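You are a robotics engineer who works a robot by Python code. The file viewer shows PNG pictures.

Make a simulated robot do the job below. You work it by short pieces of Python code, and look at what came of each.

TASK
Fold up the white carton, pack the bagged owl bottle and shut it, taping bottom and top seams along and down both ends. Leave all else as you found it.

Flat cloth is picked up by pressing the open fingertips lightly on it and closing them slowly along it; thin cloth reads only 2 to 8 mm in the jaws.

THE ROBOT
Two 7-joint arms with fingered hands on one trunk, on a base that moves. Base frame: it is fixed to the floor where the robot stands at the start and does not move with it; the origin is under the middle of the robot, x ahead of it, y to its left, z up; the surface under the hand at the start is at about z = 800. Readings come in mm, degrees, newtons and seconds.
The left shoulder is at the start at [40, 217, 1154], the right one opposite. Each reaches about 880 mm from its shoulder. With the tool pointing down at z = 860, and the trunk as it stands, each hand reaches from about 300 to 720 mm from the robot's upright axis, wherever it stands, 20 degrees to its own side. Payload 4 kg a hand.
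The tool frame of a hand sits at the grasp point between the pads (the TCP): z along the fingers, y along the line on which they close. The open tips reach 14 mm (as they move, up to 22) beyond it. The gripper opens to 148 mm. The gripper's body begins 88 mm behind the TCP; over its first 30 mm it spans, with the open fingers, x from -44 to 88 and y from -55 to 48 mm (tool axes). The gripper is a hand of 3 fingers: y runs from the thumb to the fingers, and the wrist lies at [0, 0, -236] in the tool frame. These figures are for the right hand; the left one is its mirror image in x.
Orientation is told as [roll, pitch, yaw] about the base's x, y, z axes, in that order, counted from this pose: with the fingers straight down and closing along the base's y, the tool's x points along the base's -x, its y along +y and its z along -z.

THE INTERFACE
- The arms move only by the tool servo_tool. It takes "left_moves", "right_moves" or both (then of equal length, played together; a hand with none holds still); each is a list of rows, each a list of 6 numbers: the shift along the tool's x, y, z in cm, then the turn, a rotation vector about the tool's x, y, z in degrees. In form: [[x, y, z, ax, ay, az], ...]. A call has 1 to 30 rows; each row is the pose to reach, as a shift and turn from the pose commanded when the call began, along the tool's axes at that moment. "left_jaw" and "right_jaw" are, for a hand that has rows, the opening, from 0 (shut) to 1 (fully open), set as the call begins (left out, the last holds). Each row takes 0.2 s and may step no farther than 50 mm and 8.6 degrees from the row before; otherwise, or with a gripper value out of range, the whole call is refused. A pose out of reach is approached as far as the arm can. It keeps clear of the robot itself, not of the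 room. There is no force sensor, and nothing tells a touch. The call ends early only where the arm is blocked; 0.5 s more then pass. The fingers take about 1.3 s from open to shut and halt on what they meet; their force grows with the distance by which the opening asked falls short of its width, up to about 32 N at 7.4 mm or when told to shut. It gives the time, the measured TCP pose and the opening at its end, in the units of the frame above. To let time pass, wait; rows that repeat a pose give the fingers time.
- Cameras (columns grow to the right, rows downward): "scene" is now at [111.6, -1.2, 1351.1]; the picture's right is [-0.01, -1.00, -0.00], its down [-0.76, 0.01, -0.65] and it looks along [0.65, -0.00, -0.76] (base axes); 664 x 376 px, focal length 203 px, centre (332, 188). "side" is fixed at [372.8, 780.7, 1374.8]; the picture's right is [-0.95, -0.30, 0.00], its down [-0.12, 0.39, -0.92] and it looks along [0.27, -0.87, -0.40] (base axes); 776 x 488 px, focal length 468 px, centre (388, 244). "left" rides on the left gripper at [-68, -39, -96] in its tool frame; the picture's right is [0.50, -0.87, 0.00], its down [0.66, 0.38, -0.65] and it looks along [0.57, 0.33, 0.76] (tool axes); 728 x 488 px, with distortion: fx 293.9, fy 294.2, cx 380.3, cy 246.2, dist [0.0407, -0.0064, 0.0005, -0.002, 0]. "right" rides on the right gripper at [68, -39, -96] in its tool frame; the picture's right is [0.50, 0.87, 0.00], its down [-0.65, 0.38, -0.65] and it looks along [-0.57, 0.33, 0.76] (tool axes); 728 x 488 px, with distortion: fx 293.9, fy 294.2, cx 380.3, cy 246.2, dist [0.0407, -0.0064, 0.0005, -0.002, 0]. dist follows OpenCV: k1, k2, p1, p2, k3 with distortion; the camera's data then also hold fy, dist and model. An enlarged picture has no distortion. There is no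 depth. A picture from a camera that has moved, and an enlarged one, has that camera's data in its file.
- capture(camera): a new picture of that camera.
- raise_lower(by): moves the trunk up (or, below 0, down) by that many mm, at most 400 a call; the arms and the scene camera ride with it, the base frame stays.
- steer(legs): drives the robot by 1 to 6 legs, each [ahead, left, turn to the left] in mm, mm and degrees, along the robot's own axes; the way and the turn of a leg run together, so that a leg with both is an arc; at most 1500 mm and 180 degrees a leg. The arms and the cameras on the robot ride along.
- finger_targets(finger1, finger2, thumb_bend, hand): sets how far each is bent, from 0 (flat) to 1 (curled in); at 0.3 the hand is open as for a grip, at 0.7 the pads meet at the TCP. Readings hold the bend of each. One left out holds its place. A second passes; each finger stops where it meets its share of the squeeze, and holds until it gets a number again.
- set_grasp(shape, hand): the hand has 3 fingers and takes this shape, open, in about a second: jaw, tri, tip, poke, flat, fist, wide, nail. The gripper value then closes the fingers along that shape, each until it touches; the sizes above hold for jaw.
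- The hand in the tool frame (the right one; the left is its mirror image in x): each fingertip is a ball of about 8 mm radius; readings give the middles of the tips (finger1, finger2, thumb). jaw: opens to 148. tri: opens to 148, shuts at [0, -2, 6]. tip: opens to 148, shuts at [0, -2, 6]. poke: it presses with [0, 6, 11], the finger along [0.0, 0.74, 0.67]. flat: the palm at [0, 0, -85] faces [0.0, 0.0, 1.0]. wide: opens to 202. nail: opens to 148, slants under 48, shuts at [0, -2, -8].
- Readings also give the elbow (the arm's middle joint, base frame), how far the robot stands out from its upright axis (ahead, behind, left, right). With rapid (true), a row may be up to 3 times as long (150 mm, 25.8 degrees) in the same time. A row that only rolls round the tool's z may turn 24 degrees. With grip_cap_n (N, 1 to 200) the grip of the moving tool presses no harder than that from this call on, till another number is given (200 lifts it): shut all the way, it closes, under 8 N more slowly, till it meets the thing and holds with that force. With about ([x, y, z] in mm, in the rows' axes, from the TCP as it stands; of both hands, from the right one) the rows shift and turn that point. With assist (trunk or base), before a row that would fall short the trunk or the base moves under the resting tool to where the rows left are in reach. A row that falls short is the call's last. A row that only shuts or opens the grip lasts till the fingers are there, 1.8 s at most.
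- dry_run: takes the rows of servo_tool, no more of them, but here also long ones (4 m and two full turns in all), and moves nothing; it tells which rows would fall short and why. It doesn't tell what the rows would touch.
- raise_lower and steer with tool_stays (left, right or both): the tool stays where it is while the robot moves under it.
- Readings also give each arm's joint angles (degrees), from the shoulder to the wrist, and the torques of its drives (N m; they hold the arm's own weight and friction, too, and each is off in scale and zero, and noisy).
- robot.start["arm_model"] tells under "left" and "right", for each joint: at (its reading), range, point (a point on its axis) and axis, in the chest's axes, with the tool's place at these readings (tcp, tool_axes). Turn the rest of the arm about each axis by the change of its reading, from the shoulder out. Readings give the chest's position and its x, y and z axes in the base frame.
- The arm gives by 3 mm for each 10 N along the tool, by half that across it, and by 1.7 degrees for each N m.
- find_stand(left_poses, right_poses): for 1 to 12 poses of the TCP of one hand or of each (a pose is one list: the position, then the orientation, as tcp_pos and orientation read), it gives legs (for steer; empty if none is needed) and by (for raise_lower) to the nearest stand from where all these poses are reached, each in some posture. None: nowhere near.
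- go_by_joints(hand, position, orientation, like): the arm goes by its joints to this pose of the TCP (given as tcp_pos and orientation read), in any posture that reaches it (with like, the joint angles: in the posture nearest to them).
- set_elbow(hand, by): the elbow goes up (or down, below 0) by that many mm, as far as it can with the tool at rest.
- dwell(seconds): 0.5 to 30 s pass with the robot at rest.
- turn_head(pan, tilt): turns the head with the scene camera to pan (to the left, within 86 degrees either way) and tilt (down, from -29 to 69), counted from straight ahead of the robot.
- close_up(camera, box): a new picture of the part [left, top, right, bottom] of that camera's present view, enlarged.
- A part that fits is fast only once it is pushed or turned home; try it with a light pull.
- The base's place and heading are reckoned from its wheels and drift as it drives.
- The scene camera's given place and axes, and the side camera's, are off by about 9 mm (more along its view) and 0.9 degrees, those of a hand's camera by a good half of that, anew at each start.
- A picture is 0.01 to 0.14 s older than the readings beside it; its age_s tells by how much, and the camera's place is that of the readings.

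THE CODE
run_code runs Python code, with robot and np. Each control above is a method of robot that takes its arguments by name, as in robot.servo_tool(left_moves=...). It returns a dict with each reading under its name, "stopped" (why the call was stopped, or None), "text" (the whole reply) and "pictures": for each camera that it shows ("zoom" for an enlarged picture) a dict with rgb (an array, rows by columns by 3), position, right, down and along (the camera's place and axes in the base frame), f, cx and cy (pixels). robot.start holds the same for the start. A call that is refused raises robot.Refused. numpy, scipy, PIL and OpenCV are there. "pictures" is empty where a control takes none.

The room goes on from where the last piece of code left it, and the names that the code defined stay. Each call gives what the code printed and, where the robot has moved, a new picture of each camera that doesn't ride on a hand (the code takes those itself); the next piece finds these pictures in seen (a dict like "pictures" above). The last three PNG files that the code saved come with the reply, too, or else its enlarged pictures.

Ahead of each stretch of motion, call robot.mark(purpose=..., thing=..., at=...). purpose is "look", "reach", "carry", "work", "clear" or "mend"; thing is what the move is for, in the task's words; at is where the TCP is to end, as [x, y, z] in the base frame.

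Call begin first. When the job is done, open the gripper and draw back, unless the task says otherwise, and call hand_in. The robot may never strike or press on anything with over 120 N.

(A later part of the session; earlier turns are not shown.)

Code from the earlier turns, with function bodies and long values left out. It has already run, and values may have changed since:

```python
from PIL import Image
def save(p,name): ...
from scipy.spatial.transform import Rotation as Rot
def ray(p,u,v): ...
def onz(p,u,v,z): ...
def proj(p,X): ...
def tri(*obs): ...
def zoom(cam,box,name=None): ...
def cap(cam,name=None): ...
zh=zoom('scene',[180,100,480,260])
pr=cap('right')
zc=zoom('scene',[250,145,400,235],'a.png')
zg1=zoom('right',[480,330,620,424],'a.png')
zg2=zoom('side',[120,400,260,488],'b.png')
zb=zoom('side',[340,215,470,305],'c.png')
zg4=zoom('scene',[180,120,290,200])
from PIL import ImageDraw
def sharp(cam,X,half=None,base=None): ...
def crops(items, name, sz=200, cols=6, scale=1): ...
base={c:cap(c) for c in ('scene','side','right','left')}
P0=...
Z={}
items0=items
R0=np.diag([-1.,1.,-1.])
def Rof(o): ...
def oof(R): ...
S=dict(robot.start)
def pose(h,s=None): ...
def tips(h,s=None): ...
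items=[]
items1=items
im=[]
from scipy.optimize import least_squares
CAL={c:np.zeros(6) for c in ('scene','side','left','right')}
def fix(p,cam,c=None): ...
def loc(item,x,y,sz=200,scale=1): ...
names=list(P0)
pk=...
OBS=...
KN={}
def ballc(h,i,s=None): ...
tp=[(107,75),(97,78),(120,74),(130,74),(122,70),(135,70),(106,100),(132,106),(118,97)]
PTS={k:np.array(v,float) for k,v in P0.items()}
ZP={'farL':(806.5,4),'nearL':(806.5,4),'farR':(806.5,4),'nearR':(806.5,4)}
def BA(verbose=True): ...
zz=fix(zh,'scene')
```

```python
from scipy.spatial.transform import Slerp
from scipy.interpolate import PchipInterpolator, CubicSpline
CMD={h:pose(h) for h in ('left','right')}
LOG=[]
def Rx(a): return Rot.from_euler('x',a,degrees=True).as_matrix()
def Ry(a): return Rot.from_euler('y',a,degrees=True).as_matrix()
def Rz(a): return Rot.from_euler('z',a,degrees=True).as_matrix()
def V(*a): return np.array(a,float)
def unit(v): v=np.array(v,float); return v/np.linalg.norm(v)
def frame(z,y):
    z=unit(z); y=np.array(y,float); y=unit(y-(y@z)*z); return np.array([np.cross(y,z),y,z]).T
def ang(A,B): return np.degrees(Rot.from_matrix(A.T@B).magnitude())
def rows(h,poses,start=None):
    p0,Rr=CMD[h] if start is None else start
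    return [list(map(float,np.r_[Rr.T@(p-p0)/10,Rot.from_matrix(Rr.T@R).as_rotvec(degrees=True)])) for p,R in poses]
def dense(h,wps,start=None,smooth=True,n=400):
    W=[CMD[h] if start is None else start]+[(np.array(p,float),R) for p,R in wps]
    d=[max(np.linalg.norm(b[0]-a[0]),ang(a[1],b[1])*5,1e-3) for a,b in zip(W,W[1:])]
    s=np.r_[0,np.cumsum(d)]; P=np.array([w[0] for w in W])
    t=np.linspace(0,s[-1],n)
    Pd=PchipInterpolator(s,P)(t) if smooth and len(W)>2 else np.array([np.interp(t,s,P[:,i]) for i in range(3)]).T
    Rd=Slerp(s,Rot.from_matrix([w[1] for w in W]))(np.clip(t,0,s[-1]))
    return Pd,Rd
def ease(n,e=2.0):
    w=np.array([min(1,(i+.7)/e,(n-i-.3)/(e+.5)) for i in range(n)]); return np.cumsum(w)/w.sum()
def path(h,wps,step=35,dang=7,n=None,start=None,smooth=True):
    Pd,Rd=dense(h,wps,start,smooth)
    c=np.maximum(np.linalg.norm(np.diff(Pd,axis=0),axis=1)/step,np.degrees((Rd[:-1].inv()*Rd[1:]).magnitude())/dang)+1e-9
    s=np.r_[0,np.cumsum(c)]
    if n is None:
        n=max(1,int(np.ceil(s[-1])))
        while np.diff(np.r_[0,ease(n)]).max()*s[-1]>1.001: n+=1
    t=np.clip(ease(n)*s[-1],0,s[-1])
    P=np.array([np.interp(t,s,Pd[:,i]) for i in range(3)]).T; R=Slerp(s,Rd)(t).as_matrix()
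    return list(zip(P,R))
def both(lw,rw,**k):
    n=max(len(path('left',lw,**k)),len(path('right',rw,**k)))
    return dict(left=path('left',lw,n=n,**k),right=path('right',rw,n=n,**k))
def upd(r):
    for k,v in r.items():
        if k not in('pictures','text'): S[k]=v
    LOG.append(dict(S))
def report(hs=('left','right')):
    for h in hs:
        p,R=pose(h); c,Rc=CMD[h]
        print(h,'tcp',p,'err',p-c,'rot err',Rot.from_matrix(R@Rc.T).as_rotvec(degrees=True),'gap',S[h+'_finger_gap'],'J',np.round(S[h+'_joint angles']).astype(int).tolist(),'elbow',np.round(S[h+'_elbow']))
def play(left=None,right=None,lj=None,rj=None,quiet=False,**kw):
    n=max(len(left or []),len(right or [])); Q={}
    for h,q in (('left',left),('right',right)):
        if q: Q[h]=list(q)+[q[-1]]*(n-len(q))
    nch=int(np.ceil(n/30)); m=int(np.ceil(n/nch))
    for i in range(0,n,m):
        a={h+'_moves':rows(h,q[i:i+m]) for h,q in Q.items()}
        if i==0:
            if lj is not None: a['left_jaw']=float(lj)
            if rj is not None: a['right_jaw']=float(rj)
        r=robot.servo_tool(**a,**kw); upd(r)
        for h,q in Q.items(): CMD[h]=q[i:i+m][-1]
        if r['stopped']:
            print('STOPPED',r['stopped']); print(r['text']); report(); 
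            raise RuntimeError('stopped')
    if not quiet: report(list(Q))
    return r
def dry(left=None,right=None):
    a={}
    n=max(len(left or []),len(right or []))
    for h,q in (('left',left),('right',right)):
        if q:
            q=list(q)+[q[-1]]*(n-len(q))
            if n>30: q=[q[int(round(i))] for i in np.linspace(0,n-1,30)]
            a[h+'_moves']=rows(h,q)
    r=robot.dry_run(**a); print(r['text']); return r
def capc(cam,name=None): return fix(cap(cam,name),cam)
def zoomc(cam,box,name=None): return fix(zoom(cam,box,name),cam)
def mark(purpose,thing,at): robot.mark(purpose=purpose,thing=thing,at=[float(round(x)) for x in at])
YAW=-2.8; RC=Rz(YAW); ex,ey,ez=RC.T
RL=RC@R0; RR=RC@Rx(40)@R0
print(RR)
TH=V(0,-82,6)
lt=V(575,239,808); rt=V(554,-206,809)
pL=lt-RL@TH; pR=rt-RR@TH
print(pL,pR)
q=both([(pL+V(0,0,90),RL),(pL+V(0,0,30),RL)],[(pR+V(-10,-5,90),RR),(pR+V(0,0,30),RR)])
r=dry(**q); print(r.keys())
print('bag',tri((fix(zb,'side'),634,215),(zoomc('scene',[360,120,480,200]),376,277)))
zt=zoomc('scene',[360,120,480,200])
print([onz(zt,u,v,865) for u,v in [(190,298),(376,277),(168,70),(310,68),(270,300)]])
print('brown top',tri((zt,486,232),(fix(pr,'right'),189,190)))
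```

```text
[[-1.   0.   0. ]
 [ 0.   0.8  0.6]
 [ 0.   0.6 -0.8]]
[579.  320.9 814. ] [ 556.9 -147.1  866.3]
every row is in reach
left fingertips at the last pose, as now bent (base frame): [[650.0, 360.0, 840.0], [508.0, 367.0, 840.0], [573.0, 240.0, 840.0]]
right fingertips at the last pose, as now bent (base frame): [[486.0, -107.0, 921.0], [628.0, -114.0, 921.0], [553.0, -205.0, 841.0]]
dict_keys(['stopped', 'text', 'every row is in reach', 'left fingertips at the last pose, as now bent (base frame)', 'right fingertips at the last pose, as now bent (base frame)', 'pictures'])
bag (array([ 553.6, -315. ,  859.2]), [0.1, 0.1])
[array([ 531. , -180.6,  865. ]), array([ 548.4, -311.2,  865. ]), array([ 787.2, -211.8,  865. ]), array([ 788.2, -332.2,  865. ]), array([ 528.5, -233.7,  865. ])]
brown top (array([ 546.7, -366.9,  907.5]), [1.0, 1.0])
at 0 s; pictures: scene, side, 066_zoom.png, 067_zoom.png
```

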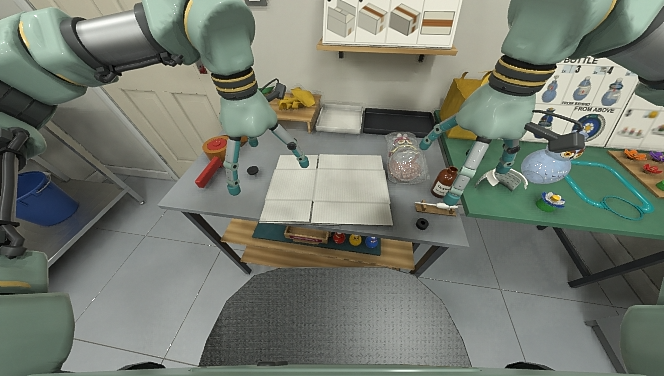

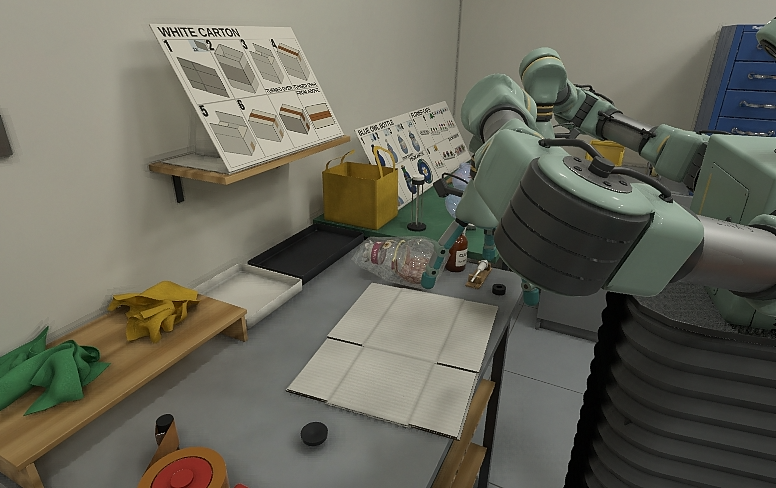

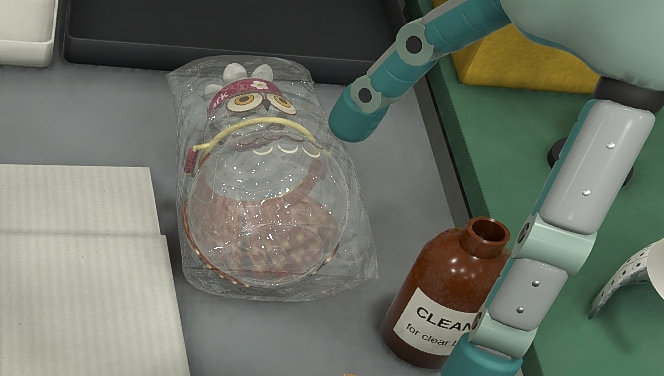

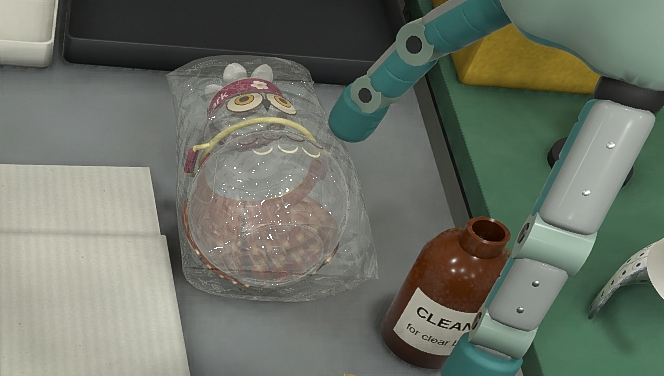

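```python
zbb=fix(zb,'side')
print('body',tri((zt,268,215),(zbb,455,252)))
print('cap',tri((zt,247,73),(zbb,182,195)))
zr=zoomc('right',[190,170,390,340],'a.png')
print('corner far left',tri((zt,167,72),(zbb,96,239)))
prc=fix(pr,'right')
print('near left corner',tri((zt,193,298),(prc,350,243)), 'near right',tri((zt,377,277),(prc,256,194),(zbb,634,215)))
for u,v in [(178,240),(176,200),(175,150),(170,100)]: print([onz(zt,u,v,z) for z in (830,860)])
print('dropper',[onz(fix(zh,'scene'),u,v,815) for u,v in [(519,238),(523,258),(611,267),(536,279)]])
```

```text
body (array([ 626.2, -260.7,  852. ]), [1.8, 1.8])
cap (array([ 770. , -272.3,  864.7]), [7.4, 7.4])
corner far left (array([ 788. , -211.5,  860.4]), [1.6, 1.6])
near left corner (array([ 554. , -187.8,  856.4]), [11.7, 11.7]) near right (array([ 553.7, -315.6,  859. ]), [0.2, 0.1, 0.2])
[array([ 620.4, -196.4,  830. ]), array([ 590.6, -184.7,  860. ])]
[array([ 664.7, -203.1,  830. ]), array([ 632.4, -191. ,  860. ])]
[array([ 725.3, -213.4,  830. ]), array([ 689.4, -200.7,  860. ])]
[array([ 792.5, -221.4,  830. ]), array([ 752.8, -208.3,  860. ])]
dropper [array([ 491.7, -263.3,  815. ]), array([ 457.1, -259.5,  815. ]), array([ 440.8, -376.8,  815. ]), array([ 423.1, -267.7,  815. ])]
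at 0 s; pictures: a.png
```

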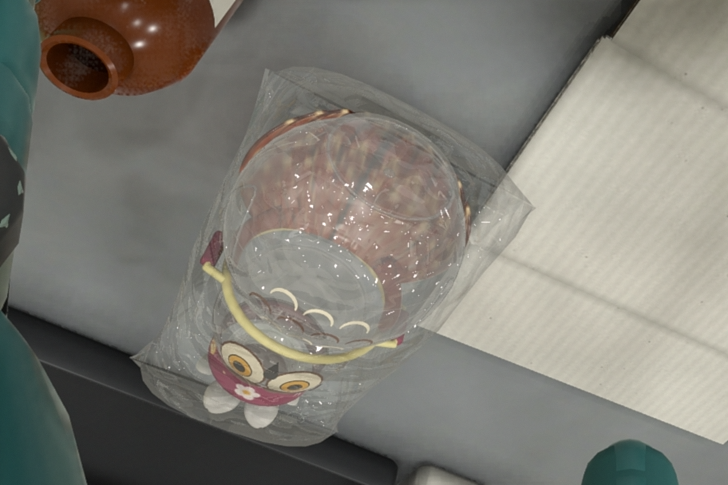

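```python
RR=RC@Ry(-8)@Rx(35)@R0
print(RR[:,2])
lt=V(560,240,808); rt=V(512,-206,809)
pL=lt-RL@TH; pR=rt-RR@TH
q=both([(pL+V(-10,0,100),RL),(pL+V(0,0,30),RL)],[(pR+V(-15,-5,90),RR),(pR+V(0,0,30),RR)])
mark('reach','white carton',pR)
play(**q)
print(tips('left'),tips('right'))
pl1=capc('left','a.png'); pr1=capc('right','b.png'); S1=dict(S)
```

```text
[ 0.1  0.6 -0.8]
left tcp [562.9 323.4 845.1] err [-1.1  1.5  1.1] rot err [0.2 0.1 0.4] gap 147.9 J [87, 45, -98, 80, -119, 95, -86] elbow [ 315.  454. 1137.]
right tcp [ 507.7 -140.8  892.5] err [-0.2  1.2  2.1] rot err [ 0.1 -0.1  0.1] gap 148.1 J [55, 46, -51, 107, -121, 89, 114] elbow [ 275. -460. 1014.]
[[635.8 361.7 838.6]
 [495.  366.9 838.6]
 [559.2 242.  838.5]] [[ 436.5 -100.   900.5]
 [ 577.6 -106.7  920.8]
 [ 511.8 -205.3  840.9]]
at 4 s; pictures: scene, side, a.png, b.png
```

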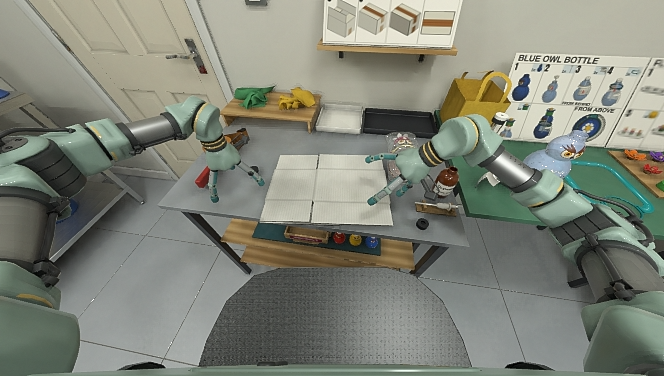

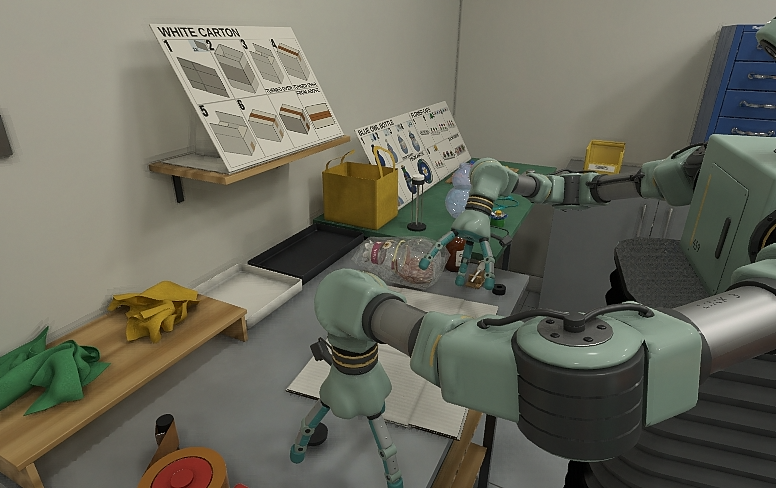

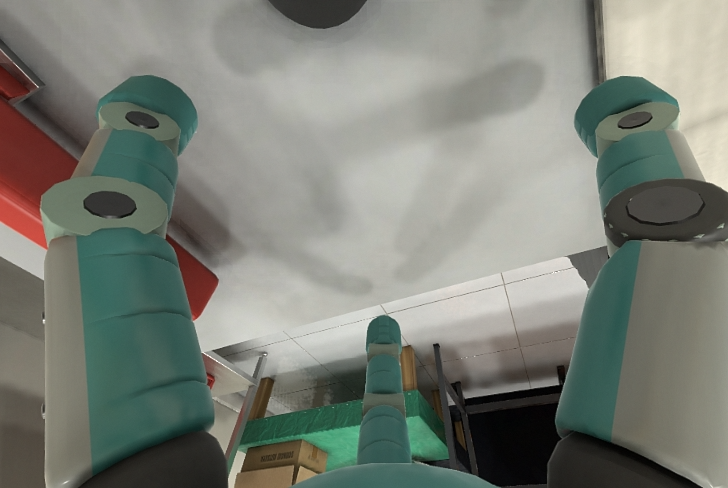

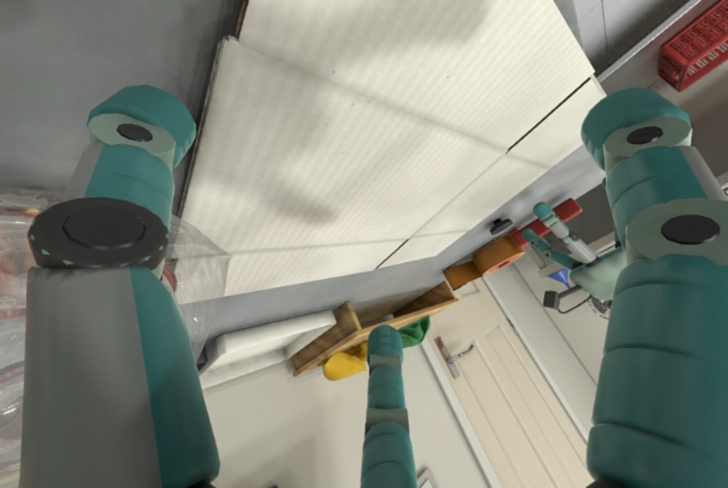

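```python
for n,(u,v) in {'creaseR':(226,38),'edge':(196,140),'Dnear':(594,76),'slot':(507,152),'Dfar':(377,268)}.items(): print(n,onz(pr1,u,v,810))
for n,(u,v) in {'edgeL1':(603,5),'edgeL2':(606,75),'edgeL1b':(596,5)}.items(): print(n,onz(pl1,u,v,805.5))
def sharpc(cam,X,half=None):
    p=capc(cam); z=sharp(cam,X,half=half,base=p); return fix(z,cam)
items=[]
for c in ('scene','side'):
    for h in ('left','right'):
        for i in range(3):
            X=ballc(h,i); z=sharpc(c,X); items.append((z,proj(z,X),f'{c} {h}{i}'))
for k in ('Dnear','Dfar','roller','hub'):
    z=sharpc('right',PTS[k]); items.append((z,proj(z,PTS[k]),'right '+k))
crops(items,'a.png'); items2=items
zg5=zoomc('side',[100,380,300,488],'b.png')
```

```text
creaseR [ 491.1 -188.3  810. ]
edge [ 538.7 -192.6  810. ]
Dnear [424.6  69.  810. ]
slot [504.1  62.8 810. ]
Dfar [728.3  52.2 810. ]
edgeL1 [581.2 222.5 805.5]
edgeL2 [557.2 223.8 805.5]
edgeL1b [582.6 224.5 805.5]
at 4 s; pictures: a.png, b.png
```

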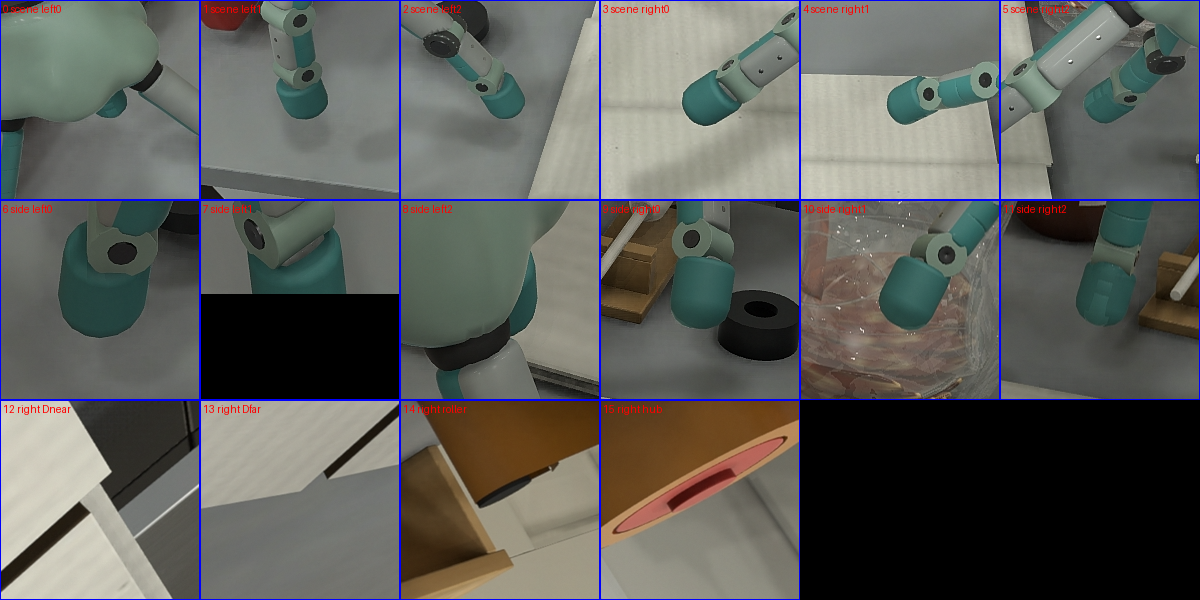

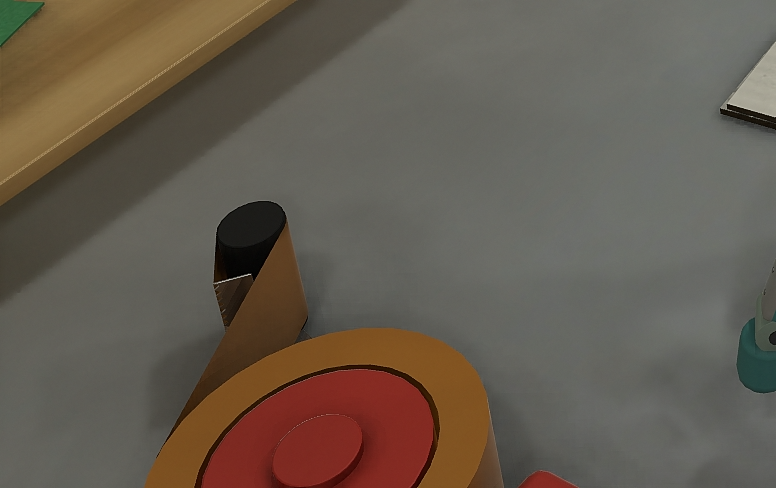

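```python
for n,(x,y) in {1:(103,97),2:(105,98),3:(104,103),4:(106,105),5:(103,104),6:(102,98),9:(100,101),10:(109,102),11:(103,99)}.items():
    c='scene' if n<6 else 'side'; h='left' if n%6<3 else 'right'
    KN[f't1{h}{n%3}']=ballc(h,n%3); OBS.append((c,*loc(items2[n],x,y),f't1{h}{n%3}',4))
for n,k,x,y in [(12,'Dnear',111,71),(13,'Dfar',101,91),(14,'roller',105,93),(15,'hub',103,93)]:
    OBS.append(('right',*loc(items2[n],x,y),k,3))
BA()
lt=V(560,236,807); rt=V(512,-206,808)
pL=lt-RL@TH; pR=rt-RR@TH
mark('reach','white carton',pR+ey*10)
play(left=path('left',[(pL,RL)],n=6),right=path('right',[(pR,RR),(pR+ey*10,RR)],n=6))
print(tips('left'),tips('right'),S['left_bend'],S['right_bend'])
capc('left','a.png'); capc('right','b.png'); zoomc('scene',[230,140,430,240],'c.png');
```

```text
{'scene': [-0.12, -0.41, 0.06, -2.35, 5.58, 5.21], 'side': [-0.28, -0.44, -0.52, 1.1, -3.91, 4.02], 'left': [-0.19, -0.15, -0.1, -2.45, 1.7, 4.01], 'right': [-0.09, 0.22, -0.09, -3.42, -0.04, 6.04]}
{'farL': array([739.8, 212.1, 805.9]), 'farR': array([ 727.2, -192.2,  810.6]), 'nearR': array([ 414.3, -176.7,  810.9]), 'nearL': array([435.5, 225.4, 805.6]), 'Dnear': array([424.9,  66.3, 811.2]), 'Dfar': array([736.8,  52.5, 811.4]), 'roller': array([847.9, 375.8, 853.7]), 'hub': array([753.9, 451.4, 855.6])}
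[('right', 'Dnear', [0.4, -6.3]), ('right', 'hub', [-0.9, 3.9]), ('scene', 't0right0', [2.0, 6.0]), ('scene', 't0right2', [12.7, 1.5]), ('scene', 't1right1', [-2.3, -4.3]), ('side', 't1left0', [-2.9, -5.1]), ('side', 't1right1', [-5.8, -2.5]), ('right', 'Dnear', [-0.2, 7.4])]
left tcp [562.7 319.8 817.1] err [-1.3  1.9  4.1] rot err [0.2 0.1 0.4] gap 147.9 J [84, 44, -98, 79, -120, 92, -84] elbow [ 319.  453. 1119.]
right tcp [ 506.8 -131.5  861.6] err [-1.6  0.5  2.2] rot err [ 0.1 -0.1  0.1] gap 148.1 J [52, 44, -52, 106, -123, 86, 114] elbow [ 269. -454.  999.]
[[635.6 358.1 810.6]
 [494.8 363.3 810.6]
 [559.  238.4 810.5]] [[ 435.6  -90.7  869.6]
 [ 576.7  -97.4  889.9]
 [ 510.9 -196.   810. ]] [0.3, 0.3, 0.3] [0.3, 0.3, 0.3]
at 5 s; pictures: scene, side, a.png, b.png, c.png
```

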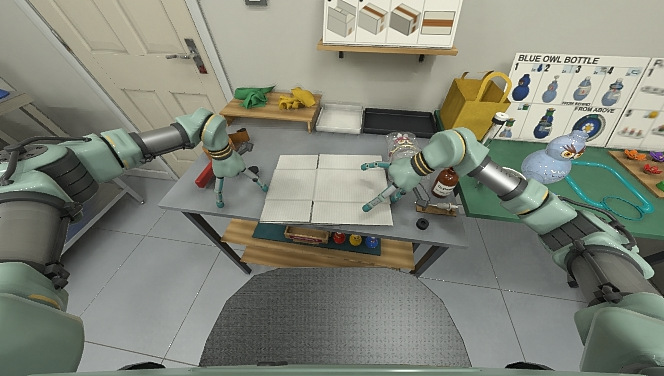

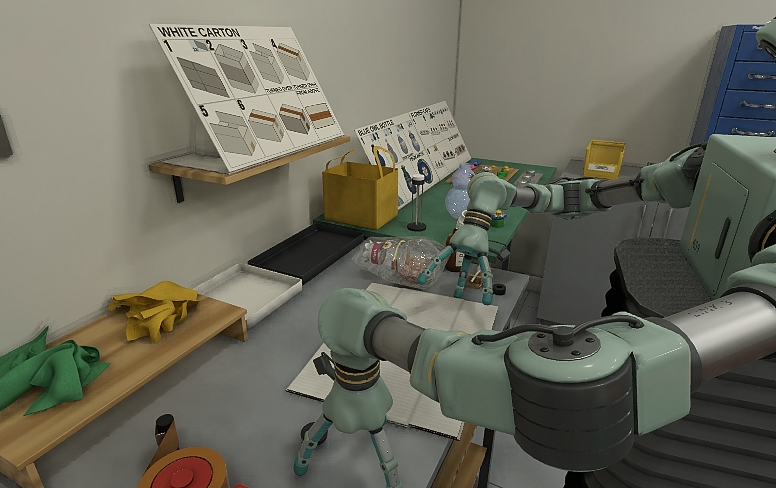

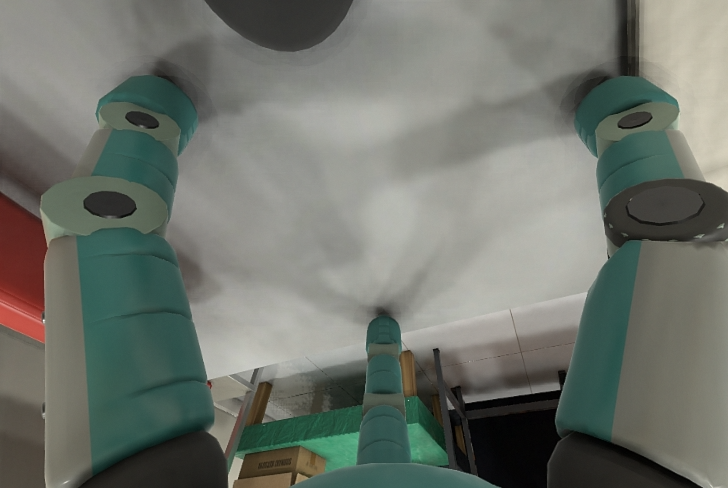

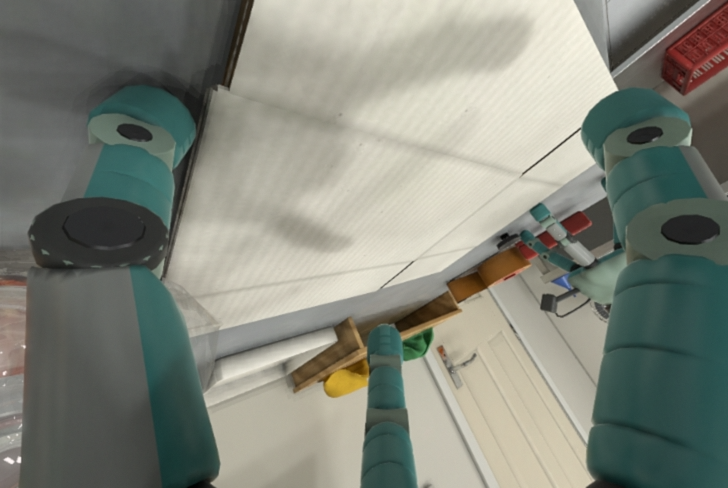

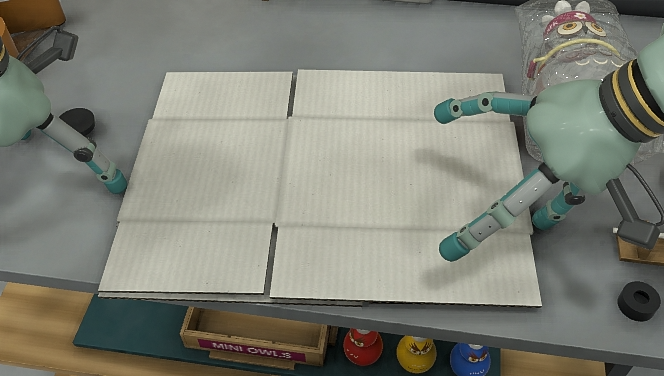

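```python
pl2=capc('left'); pr2=capc('right')
print([onz(pl2,u,v,806) for u,v in [(630,5),(638,5),(632,70),(639,70)]])
print([onz(pr2,u,v,811) for u,v in [(214,89),(197,145),(175,245)]])
zoomc('right',[130,70,290,177],'a.png'); zoomc('left',[560,20,700,114],'b.png'); z=zoomc('scene',[240,165,300,205],'c.png')
```

```text
[array([587.4, 227.5, 806. ]), array([586.2, 225.7, 806. ]), array([569.9, 227.8, 806. ]), array([568.8, 226.1, 806. ])]
[array([ 495. , -183.7,  811. ]), array([ 517.4, -185.7,  811. ]), array([ 581.1, -187.4,  811. ])]
at 5 s; pictures: a.png, b.png, c.png
```

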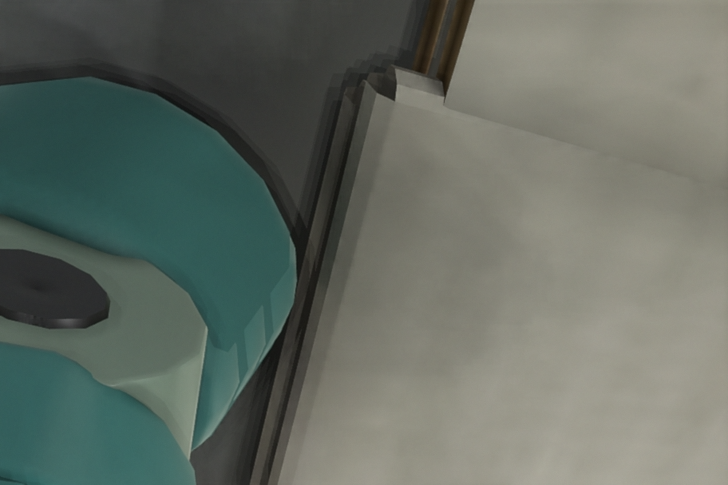

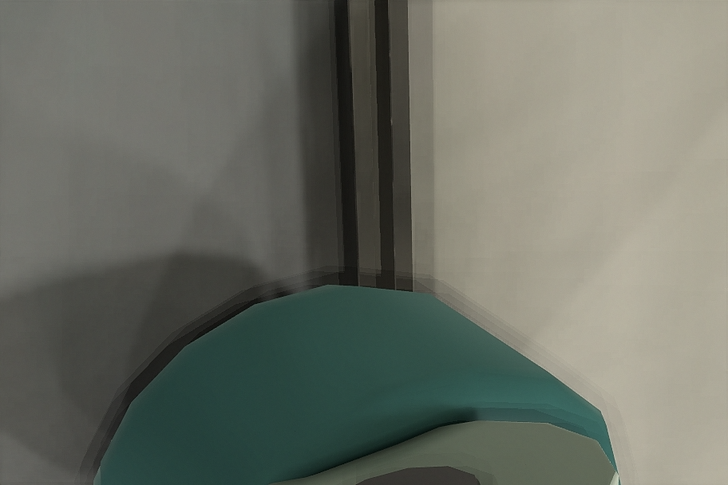

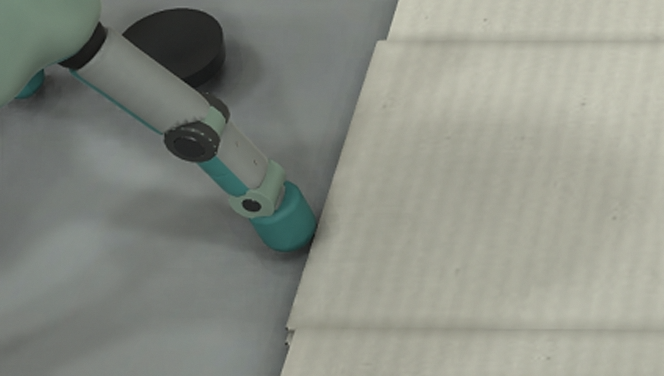

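```python
p0=CMD['right'][0].copy()
q=[(p0+ey*a+ez*b,RR) for a,b in [(2.5,0),(4.5,2),(5.5,7),(7,14),(9,24),(12,36),(15,46)]]
mark('work','white carton',q[-1][0])
play(right=q); report(['left'])
print(tips('left'),tips('right'),S['left_bend'],S['right_bend'])
capc('right','b.png'); zoomc('scene',[230,140,430,240],'c.png');
```

```text
right tcp [ 507.9 -117.1  909.3] err [-1.2 -0.1  3.9] rot err [ 0.1 -0.1  0. ] gap 148.2 J [58, 43, -52, 108, -123, 91, 118] elbow [ 291. -450. 1017.]
left tcp [562.6 319.7 816.9] err [-1.4  1.8  3.9] rot err [0.2 0.1 0.4] gap 147.9 J [84, 44, -98, 79, -120, 92, -84] elbow [ 319.  453. 1119.]
[[635.5 358.  810.4]
 [494.7 363.2 810.4]
 [558.9 238.3 810.3]] [[ 436.8  -76.2  917.3]
 [ 577.8  -83.2  937.6]
 [ 511.9 -181.6  857.7]] [0.3, 0.3, 0.3] [0.3, 0.3, 0.3]
at 7 s; pictures: scene, side, b.png, c.png
```

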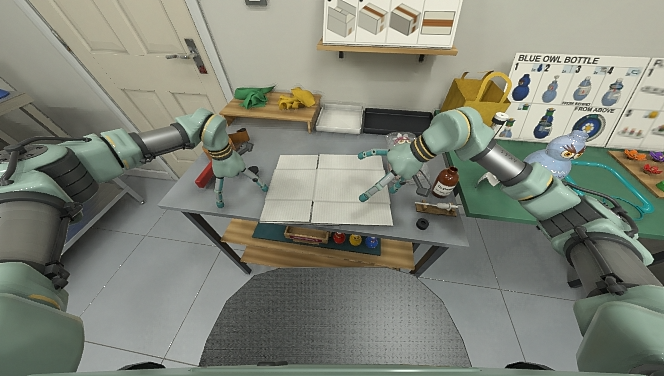

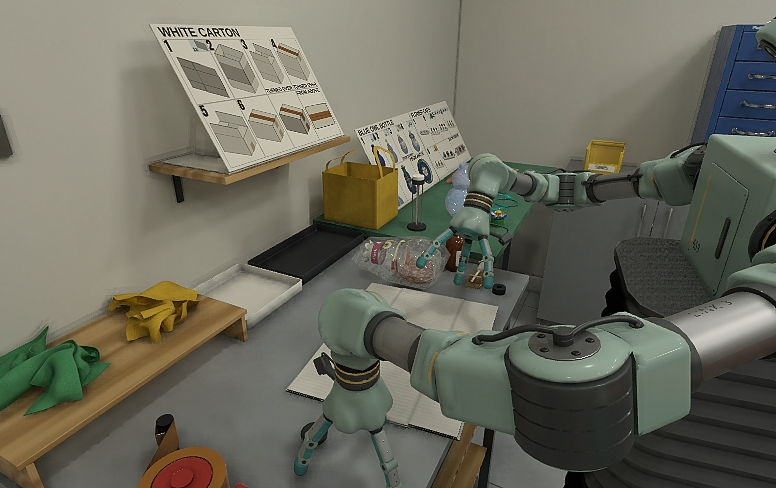

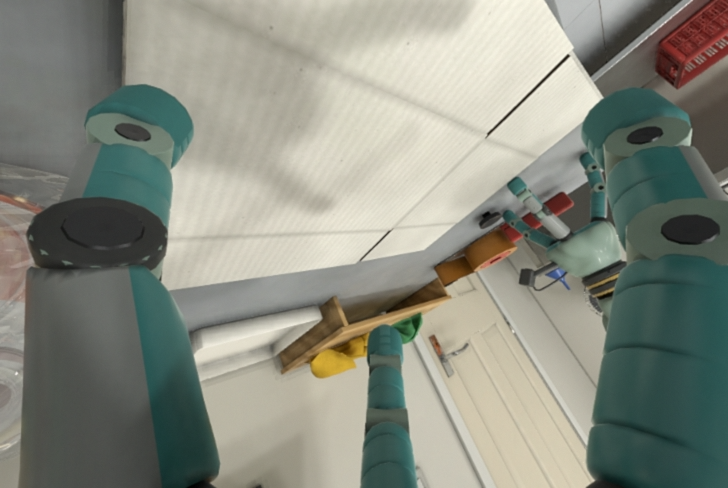

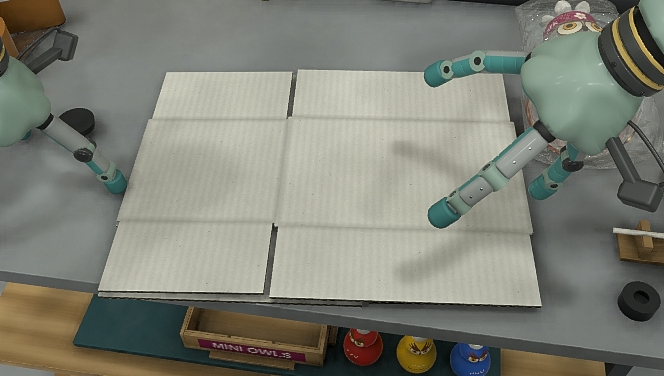

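```python
print([l['chest position'] for l in LOG], [l['robot x, y, heading'] for l in LOG])
pa=p0+V(0,0,-3)
mark('mend','white carton',pa+ey*9)
q=path('right',[(pa-ey*4+ez*18,RR),(pa-ey*4,RR)],n=5)+[(pa+ey*a,RR) for a in (0,4,7,9)]
play(right=q); report(['left'])
print(tips('left')[2],tips('right')[2],S['left_fingertips'][2],S['right_fingertips'][2],S['left_bend'],S['right_bend'])
print(LOG[1]['right_joint torques'],S['right_joint torques'])
capc('right','b.png'); zoomc('scene',[230,140,430,240],'c.png');
```

```text
[[5.8, 0.9, 1152.5], [5.9, 1.0, 1152.5], [5.9, 1.0, 1152.5]] [[-0.3, -0.1, -0.0], [-0.3, -0.1, -0.0], [-0.3, -0.1, -0.0]]
right tcp [ 508.7 -124.2  859.7] err [-0.1 -1.2  3.3] rot err [-0.4 -0.1 -0.1] gap 148.2 J [52, 43, -53, 106, -124, 86, 115] elbow [ 275. -448.  995.]
left tcp [562.5 319.7 816.6] err [-1.5  1.8  3.6] rot err [0.2 0.1 0.4] gap 147.9 J [83, 44, -98, 79, -120, 92, -84] elbow [ 321.  451. 1117.]
[558.8 238.3 810. ] [ 513.  -189.7  808.4] [0.3, -81.5, 6.3] [-0.2, -83.1, 5.7] [0.3, 0.3, 0.3] [0.3, 0.3, 0.29]
[15.18, 4.42, 5.85, 2.82, 0.16, -0.26, 0.13] [14.14, 3.15, 4.83, 2.58, 0.3, -0.19, 0.13]
at 10 s; pictures: scene, side, b.png, c.png
```

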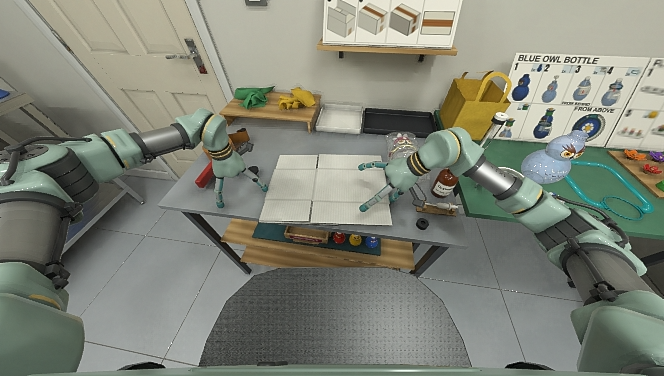

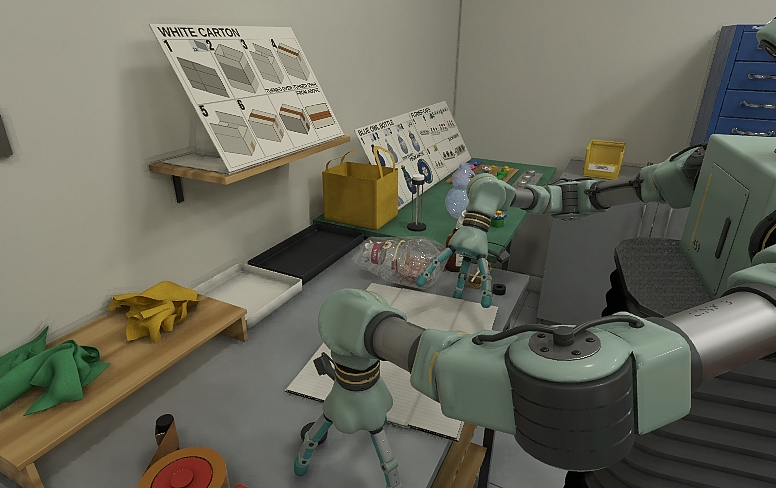

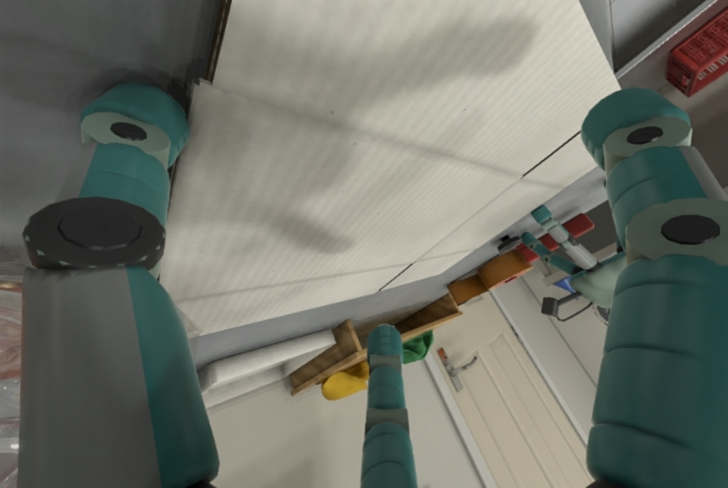

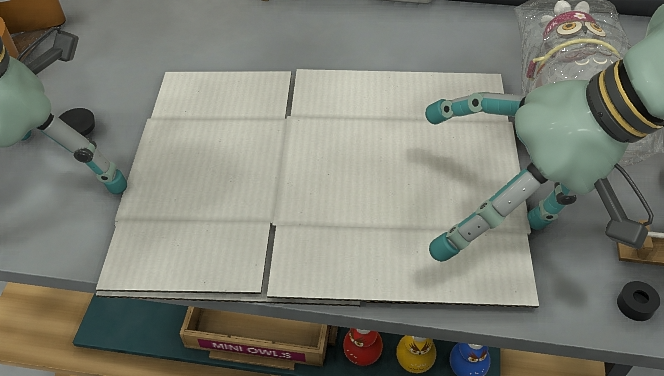

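```python
pl2=capc('left'); pr2=capc('right')
z=zoomc('right',[130,60,290,167],'a.png'); z2=zoomc('left',[560,20,700,114],'b.png'); z3=zoomc('side',[420,270,520,335],'c.png')
print(onz(pr2,196,82,811),onz(pr2,172,200,811))
print(np.array(LOG[1]['left_joint torques']).round(2).tolist(),S['left_joint torques'])
```

```text
[ 492.4 -181.3  811. ] [ 545.3 -183.7  811. ]
[17.05, 0.65, 6.5, -0.14, -0.09, -0.04, 0.07] [17.55, 0.85, 6.73, 0.0, 0.05, -0.02, -0.03]
at 10 s; pictures: a.png, b.png, c.png
```

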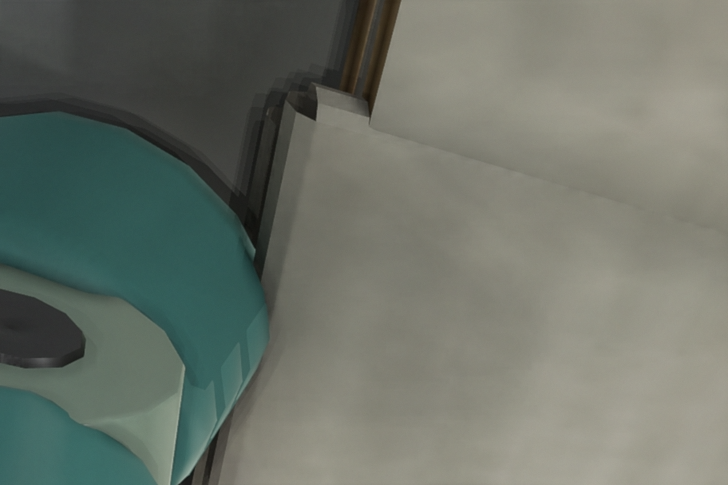

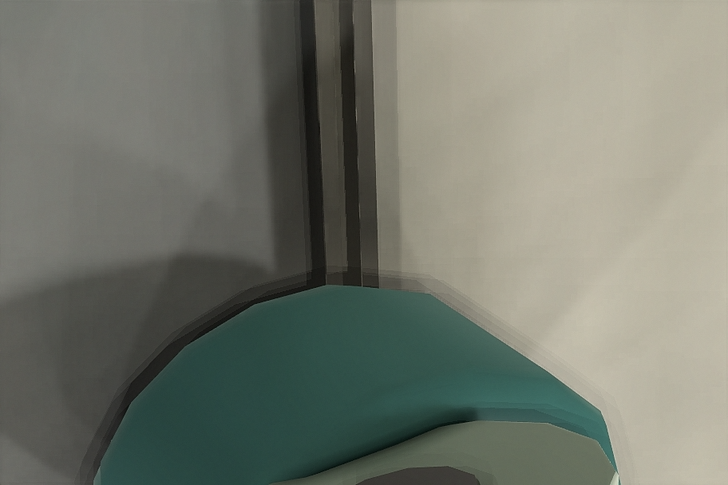

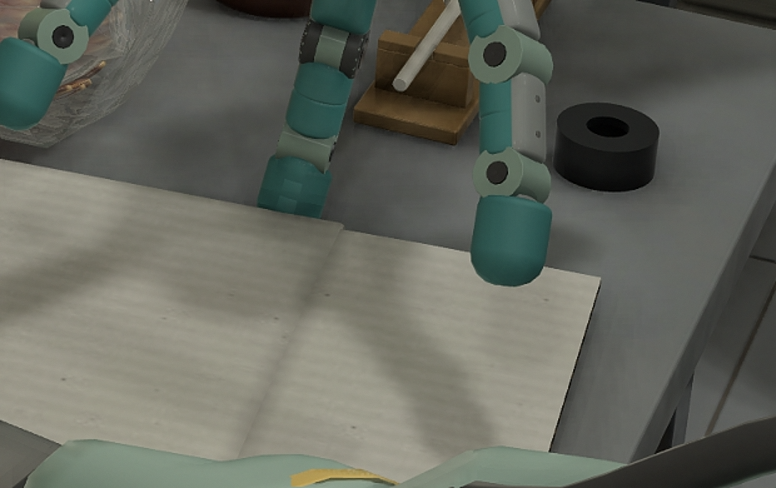

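```python
print(LOG[0]['left_joint torques'],LOG[0]['right_joint torques'])
q=[(pa+ey*a+ez*b,RR) for a,b in [(11,0.5),(13,1.5),(14,3)]]
mark('work','white carton',q[-1][0])
play(right=q); report(['left'])
print(tips('left')[2],tips('right')[2],S['left_fingertips'][2],S['right_fingertips'][2],S['left_bend'],S['right_bend'])
print(S['left_joint torques'],S['right_joint torques'])
z2=zoomc('left',[560,20,700,114],'a.png');capc('right','b.png'); zoomc('scene',[230,140,430,240],'c.png');
```

```text
[18.22, 1.15, 6.86, 0.31, -0.1, 0.08, 0.02] [15.57, 5.22, 6.28, 2.4, 0.26, -0.22, 0.09]
right tcp [ 507.6 -117.2  862.9] err [-1.5  0.8  3.5] rot err [ 0. -0.  0.] gap 148.0 J [52, 42, -53, 106, -124, 86, 116] elbow [ 278. -443.  995.]
left tcp [562.8 320.2 816.8] err [-1.2  2.3  3.8] rot err [0.1 0.1 0.4] gap 147.0 J [84, 44, -98, 79, -120, 92, -84] elbow [ 318.  452. 1116.]
[559.  240.4 810.8] [ 511.1 -182.3  811.3] [0.4, -79.9, 5.9] [0.6, -83.0, 5.4] [0.3, 0.3, 0.3] [0.3, 0.3, 0.3]
[17.3, 0.43, 7.07, 0.76, 0.22, 0.07, 0.02] [15.05, 2.88, 6.59, 3.32, 0.53, -0.58, 0.04]
at 11 s; pictures: scene, side, a.png, b.png, c.png
```

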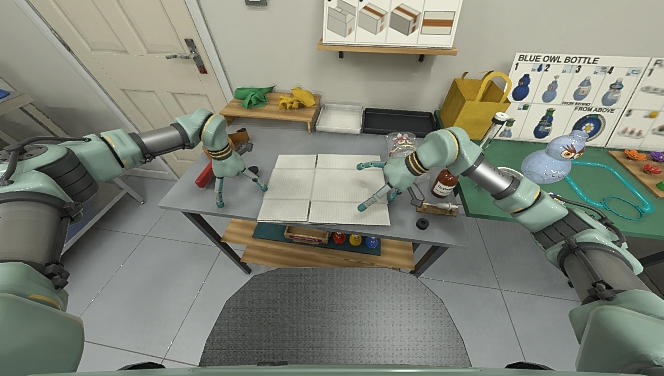

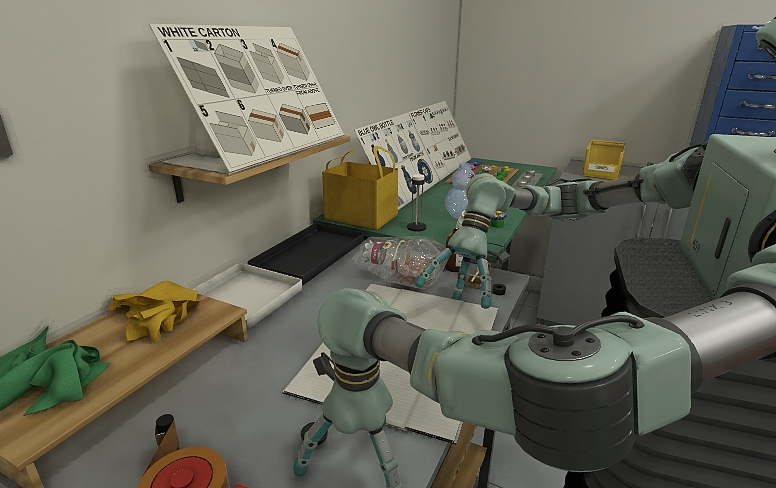

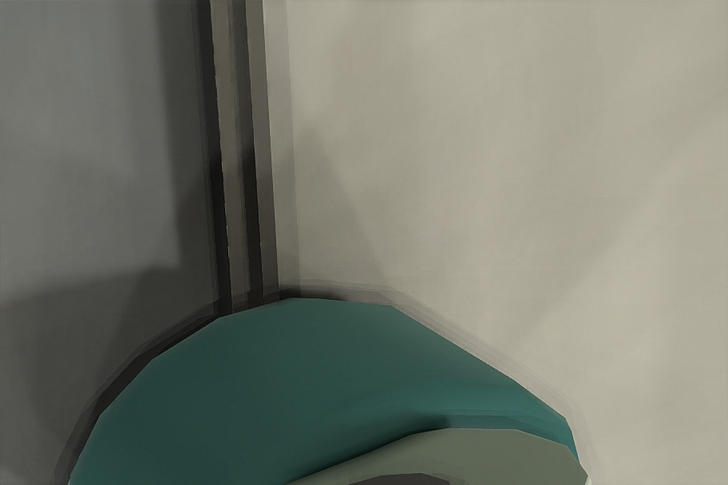

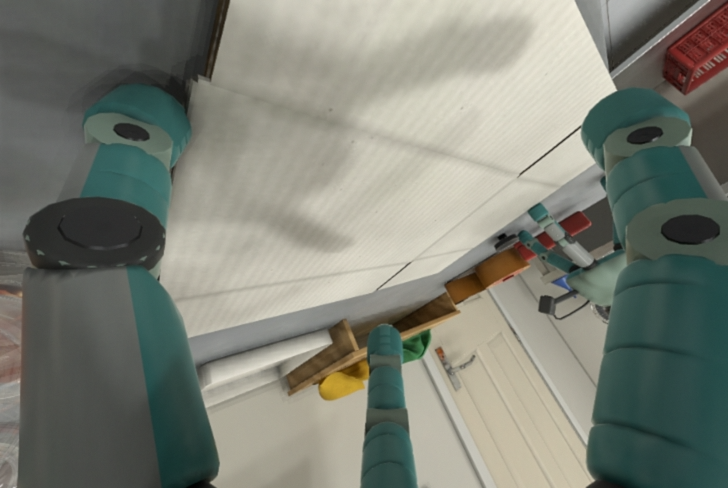

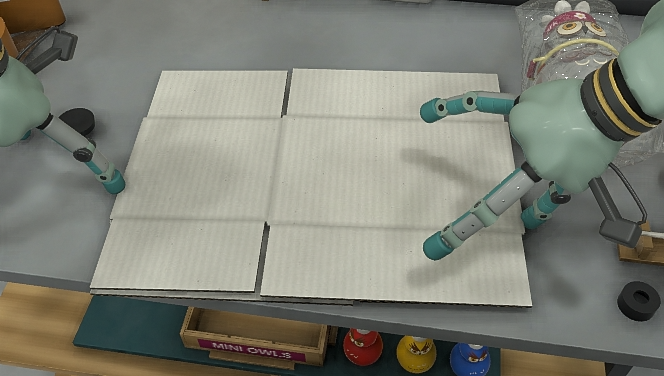

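```python
p1=CMD['right'][0].copy()
q=[(p1+ey*a+ez*b,RR) for a,b in [(2,1.5),(4,5),(6,11),(8,19),(11,30),(15,42),(18,49)]]
mark('work','white carton',q[-1][0])
play(right=q); report(['left'])
print(tips('left')[2],tips('right')[2],S['left_fingertips'][2],S['right_fingertips'][2],S['left_bend'],S['right_bend'])
print(S['left_joint torques'],S['right_joint torques'])
capc('left','a.png');capc('right','b.png'); zoomc('scene',[230,140,430,240],'c.png');
```

```text
right tcp [ 507.3 -103.8  912.1] err [-2.6 -3.8  3.7] rot err [-1.   0.1 -0.3] gap 148.2 J [59, 41, -53, 108, -125, 92, 120] elbow [ 298. -435. 1020.]
left tcp [562.5 322.8 816.1] err [-1.5  4.9  3.1] rot err [ 0.3 -0.1  0.6] gap 147.0 J [84, 45, -98, 79, -120, 92, -84] elbow [ 318.  452. 1117.]
[560.  244.1 808.7] [ 510.5 -172.3  861.1] [-0.5, -78.8, 7.0] [0.4, -85.3, 4.5] [0.3, 0.3, 0.3] [0.3, 0.3, 0.28]
[16.41, -3.38, 7.15, 2.67, 1.63, -0.03, -0.02] [16.39, -2.36, 6.07, 4.23, 1.3, -1.5, 0.05]
at 13 s; pictures: scene, side, a.png, b.png, c.png
```

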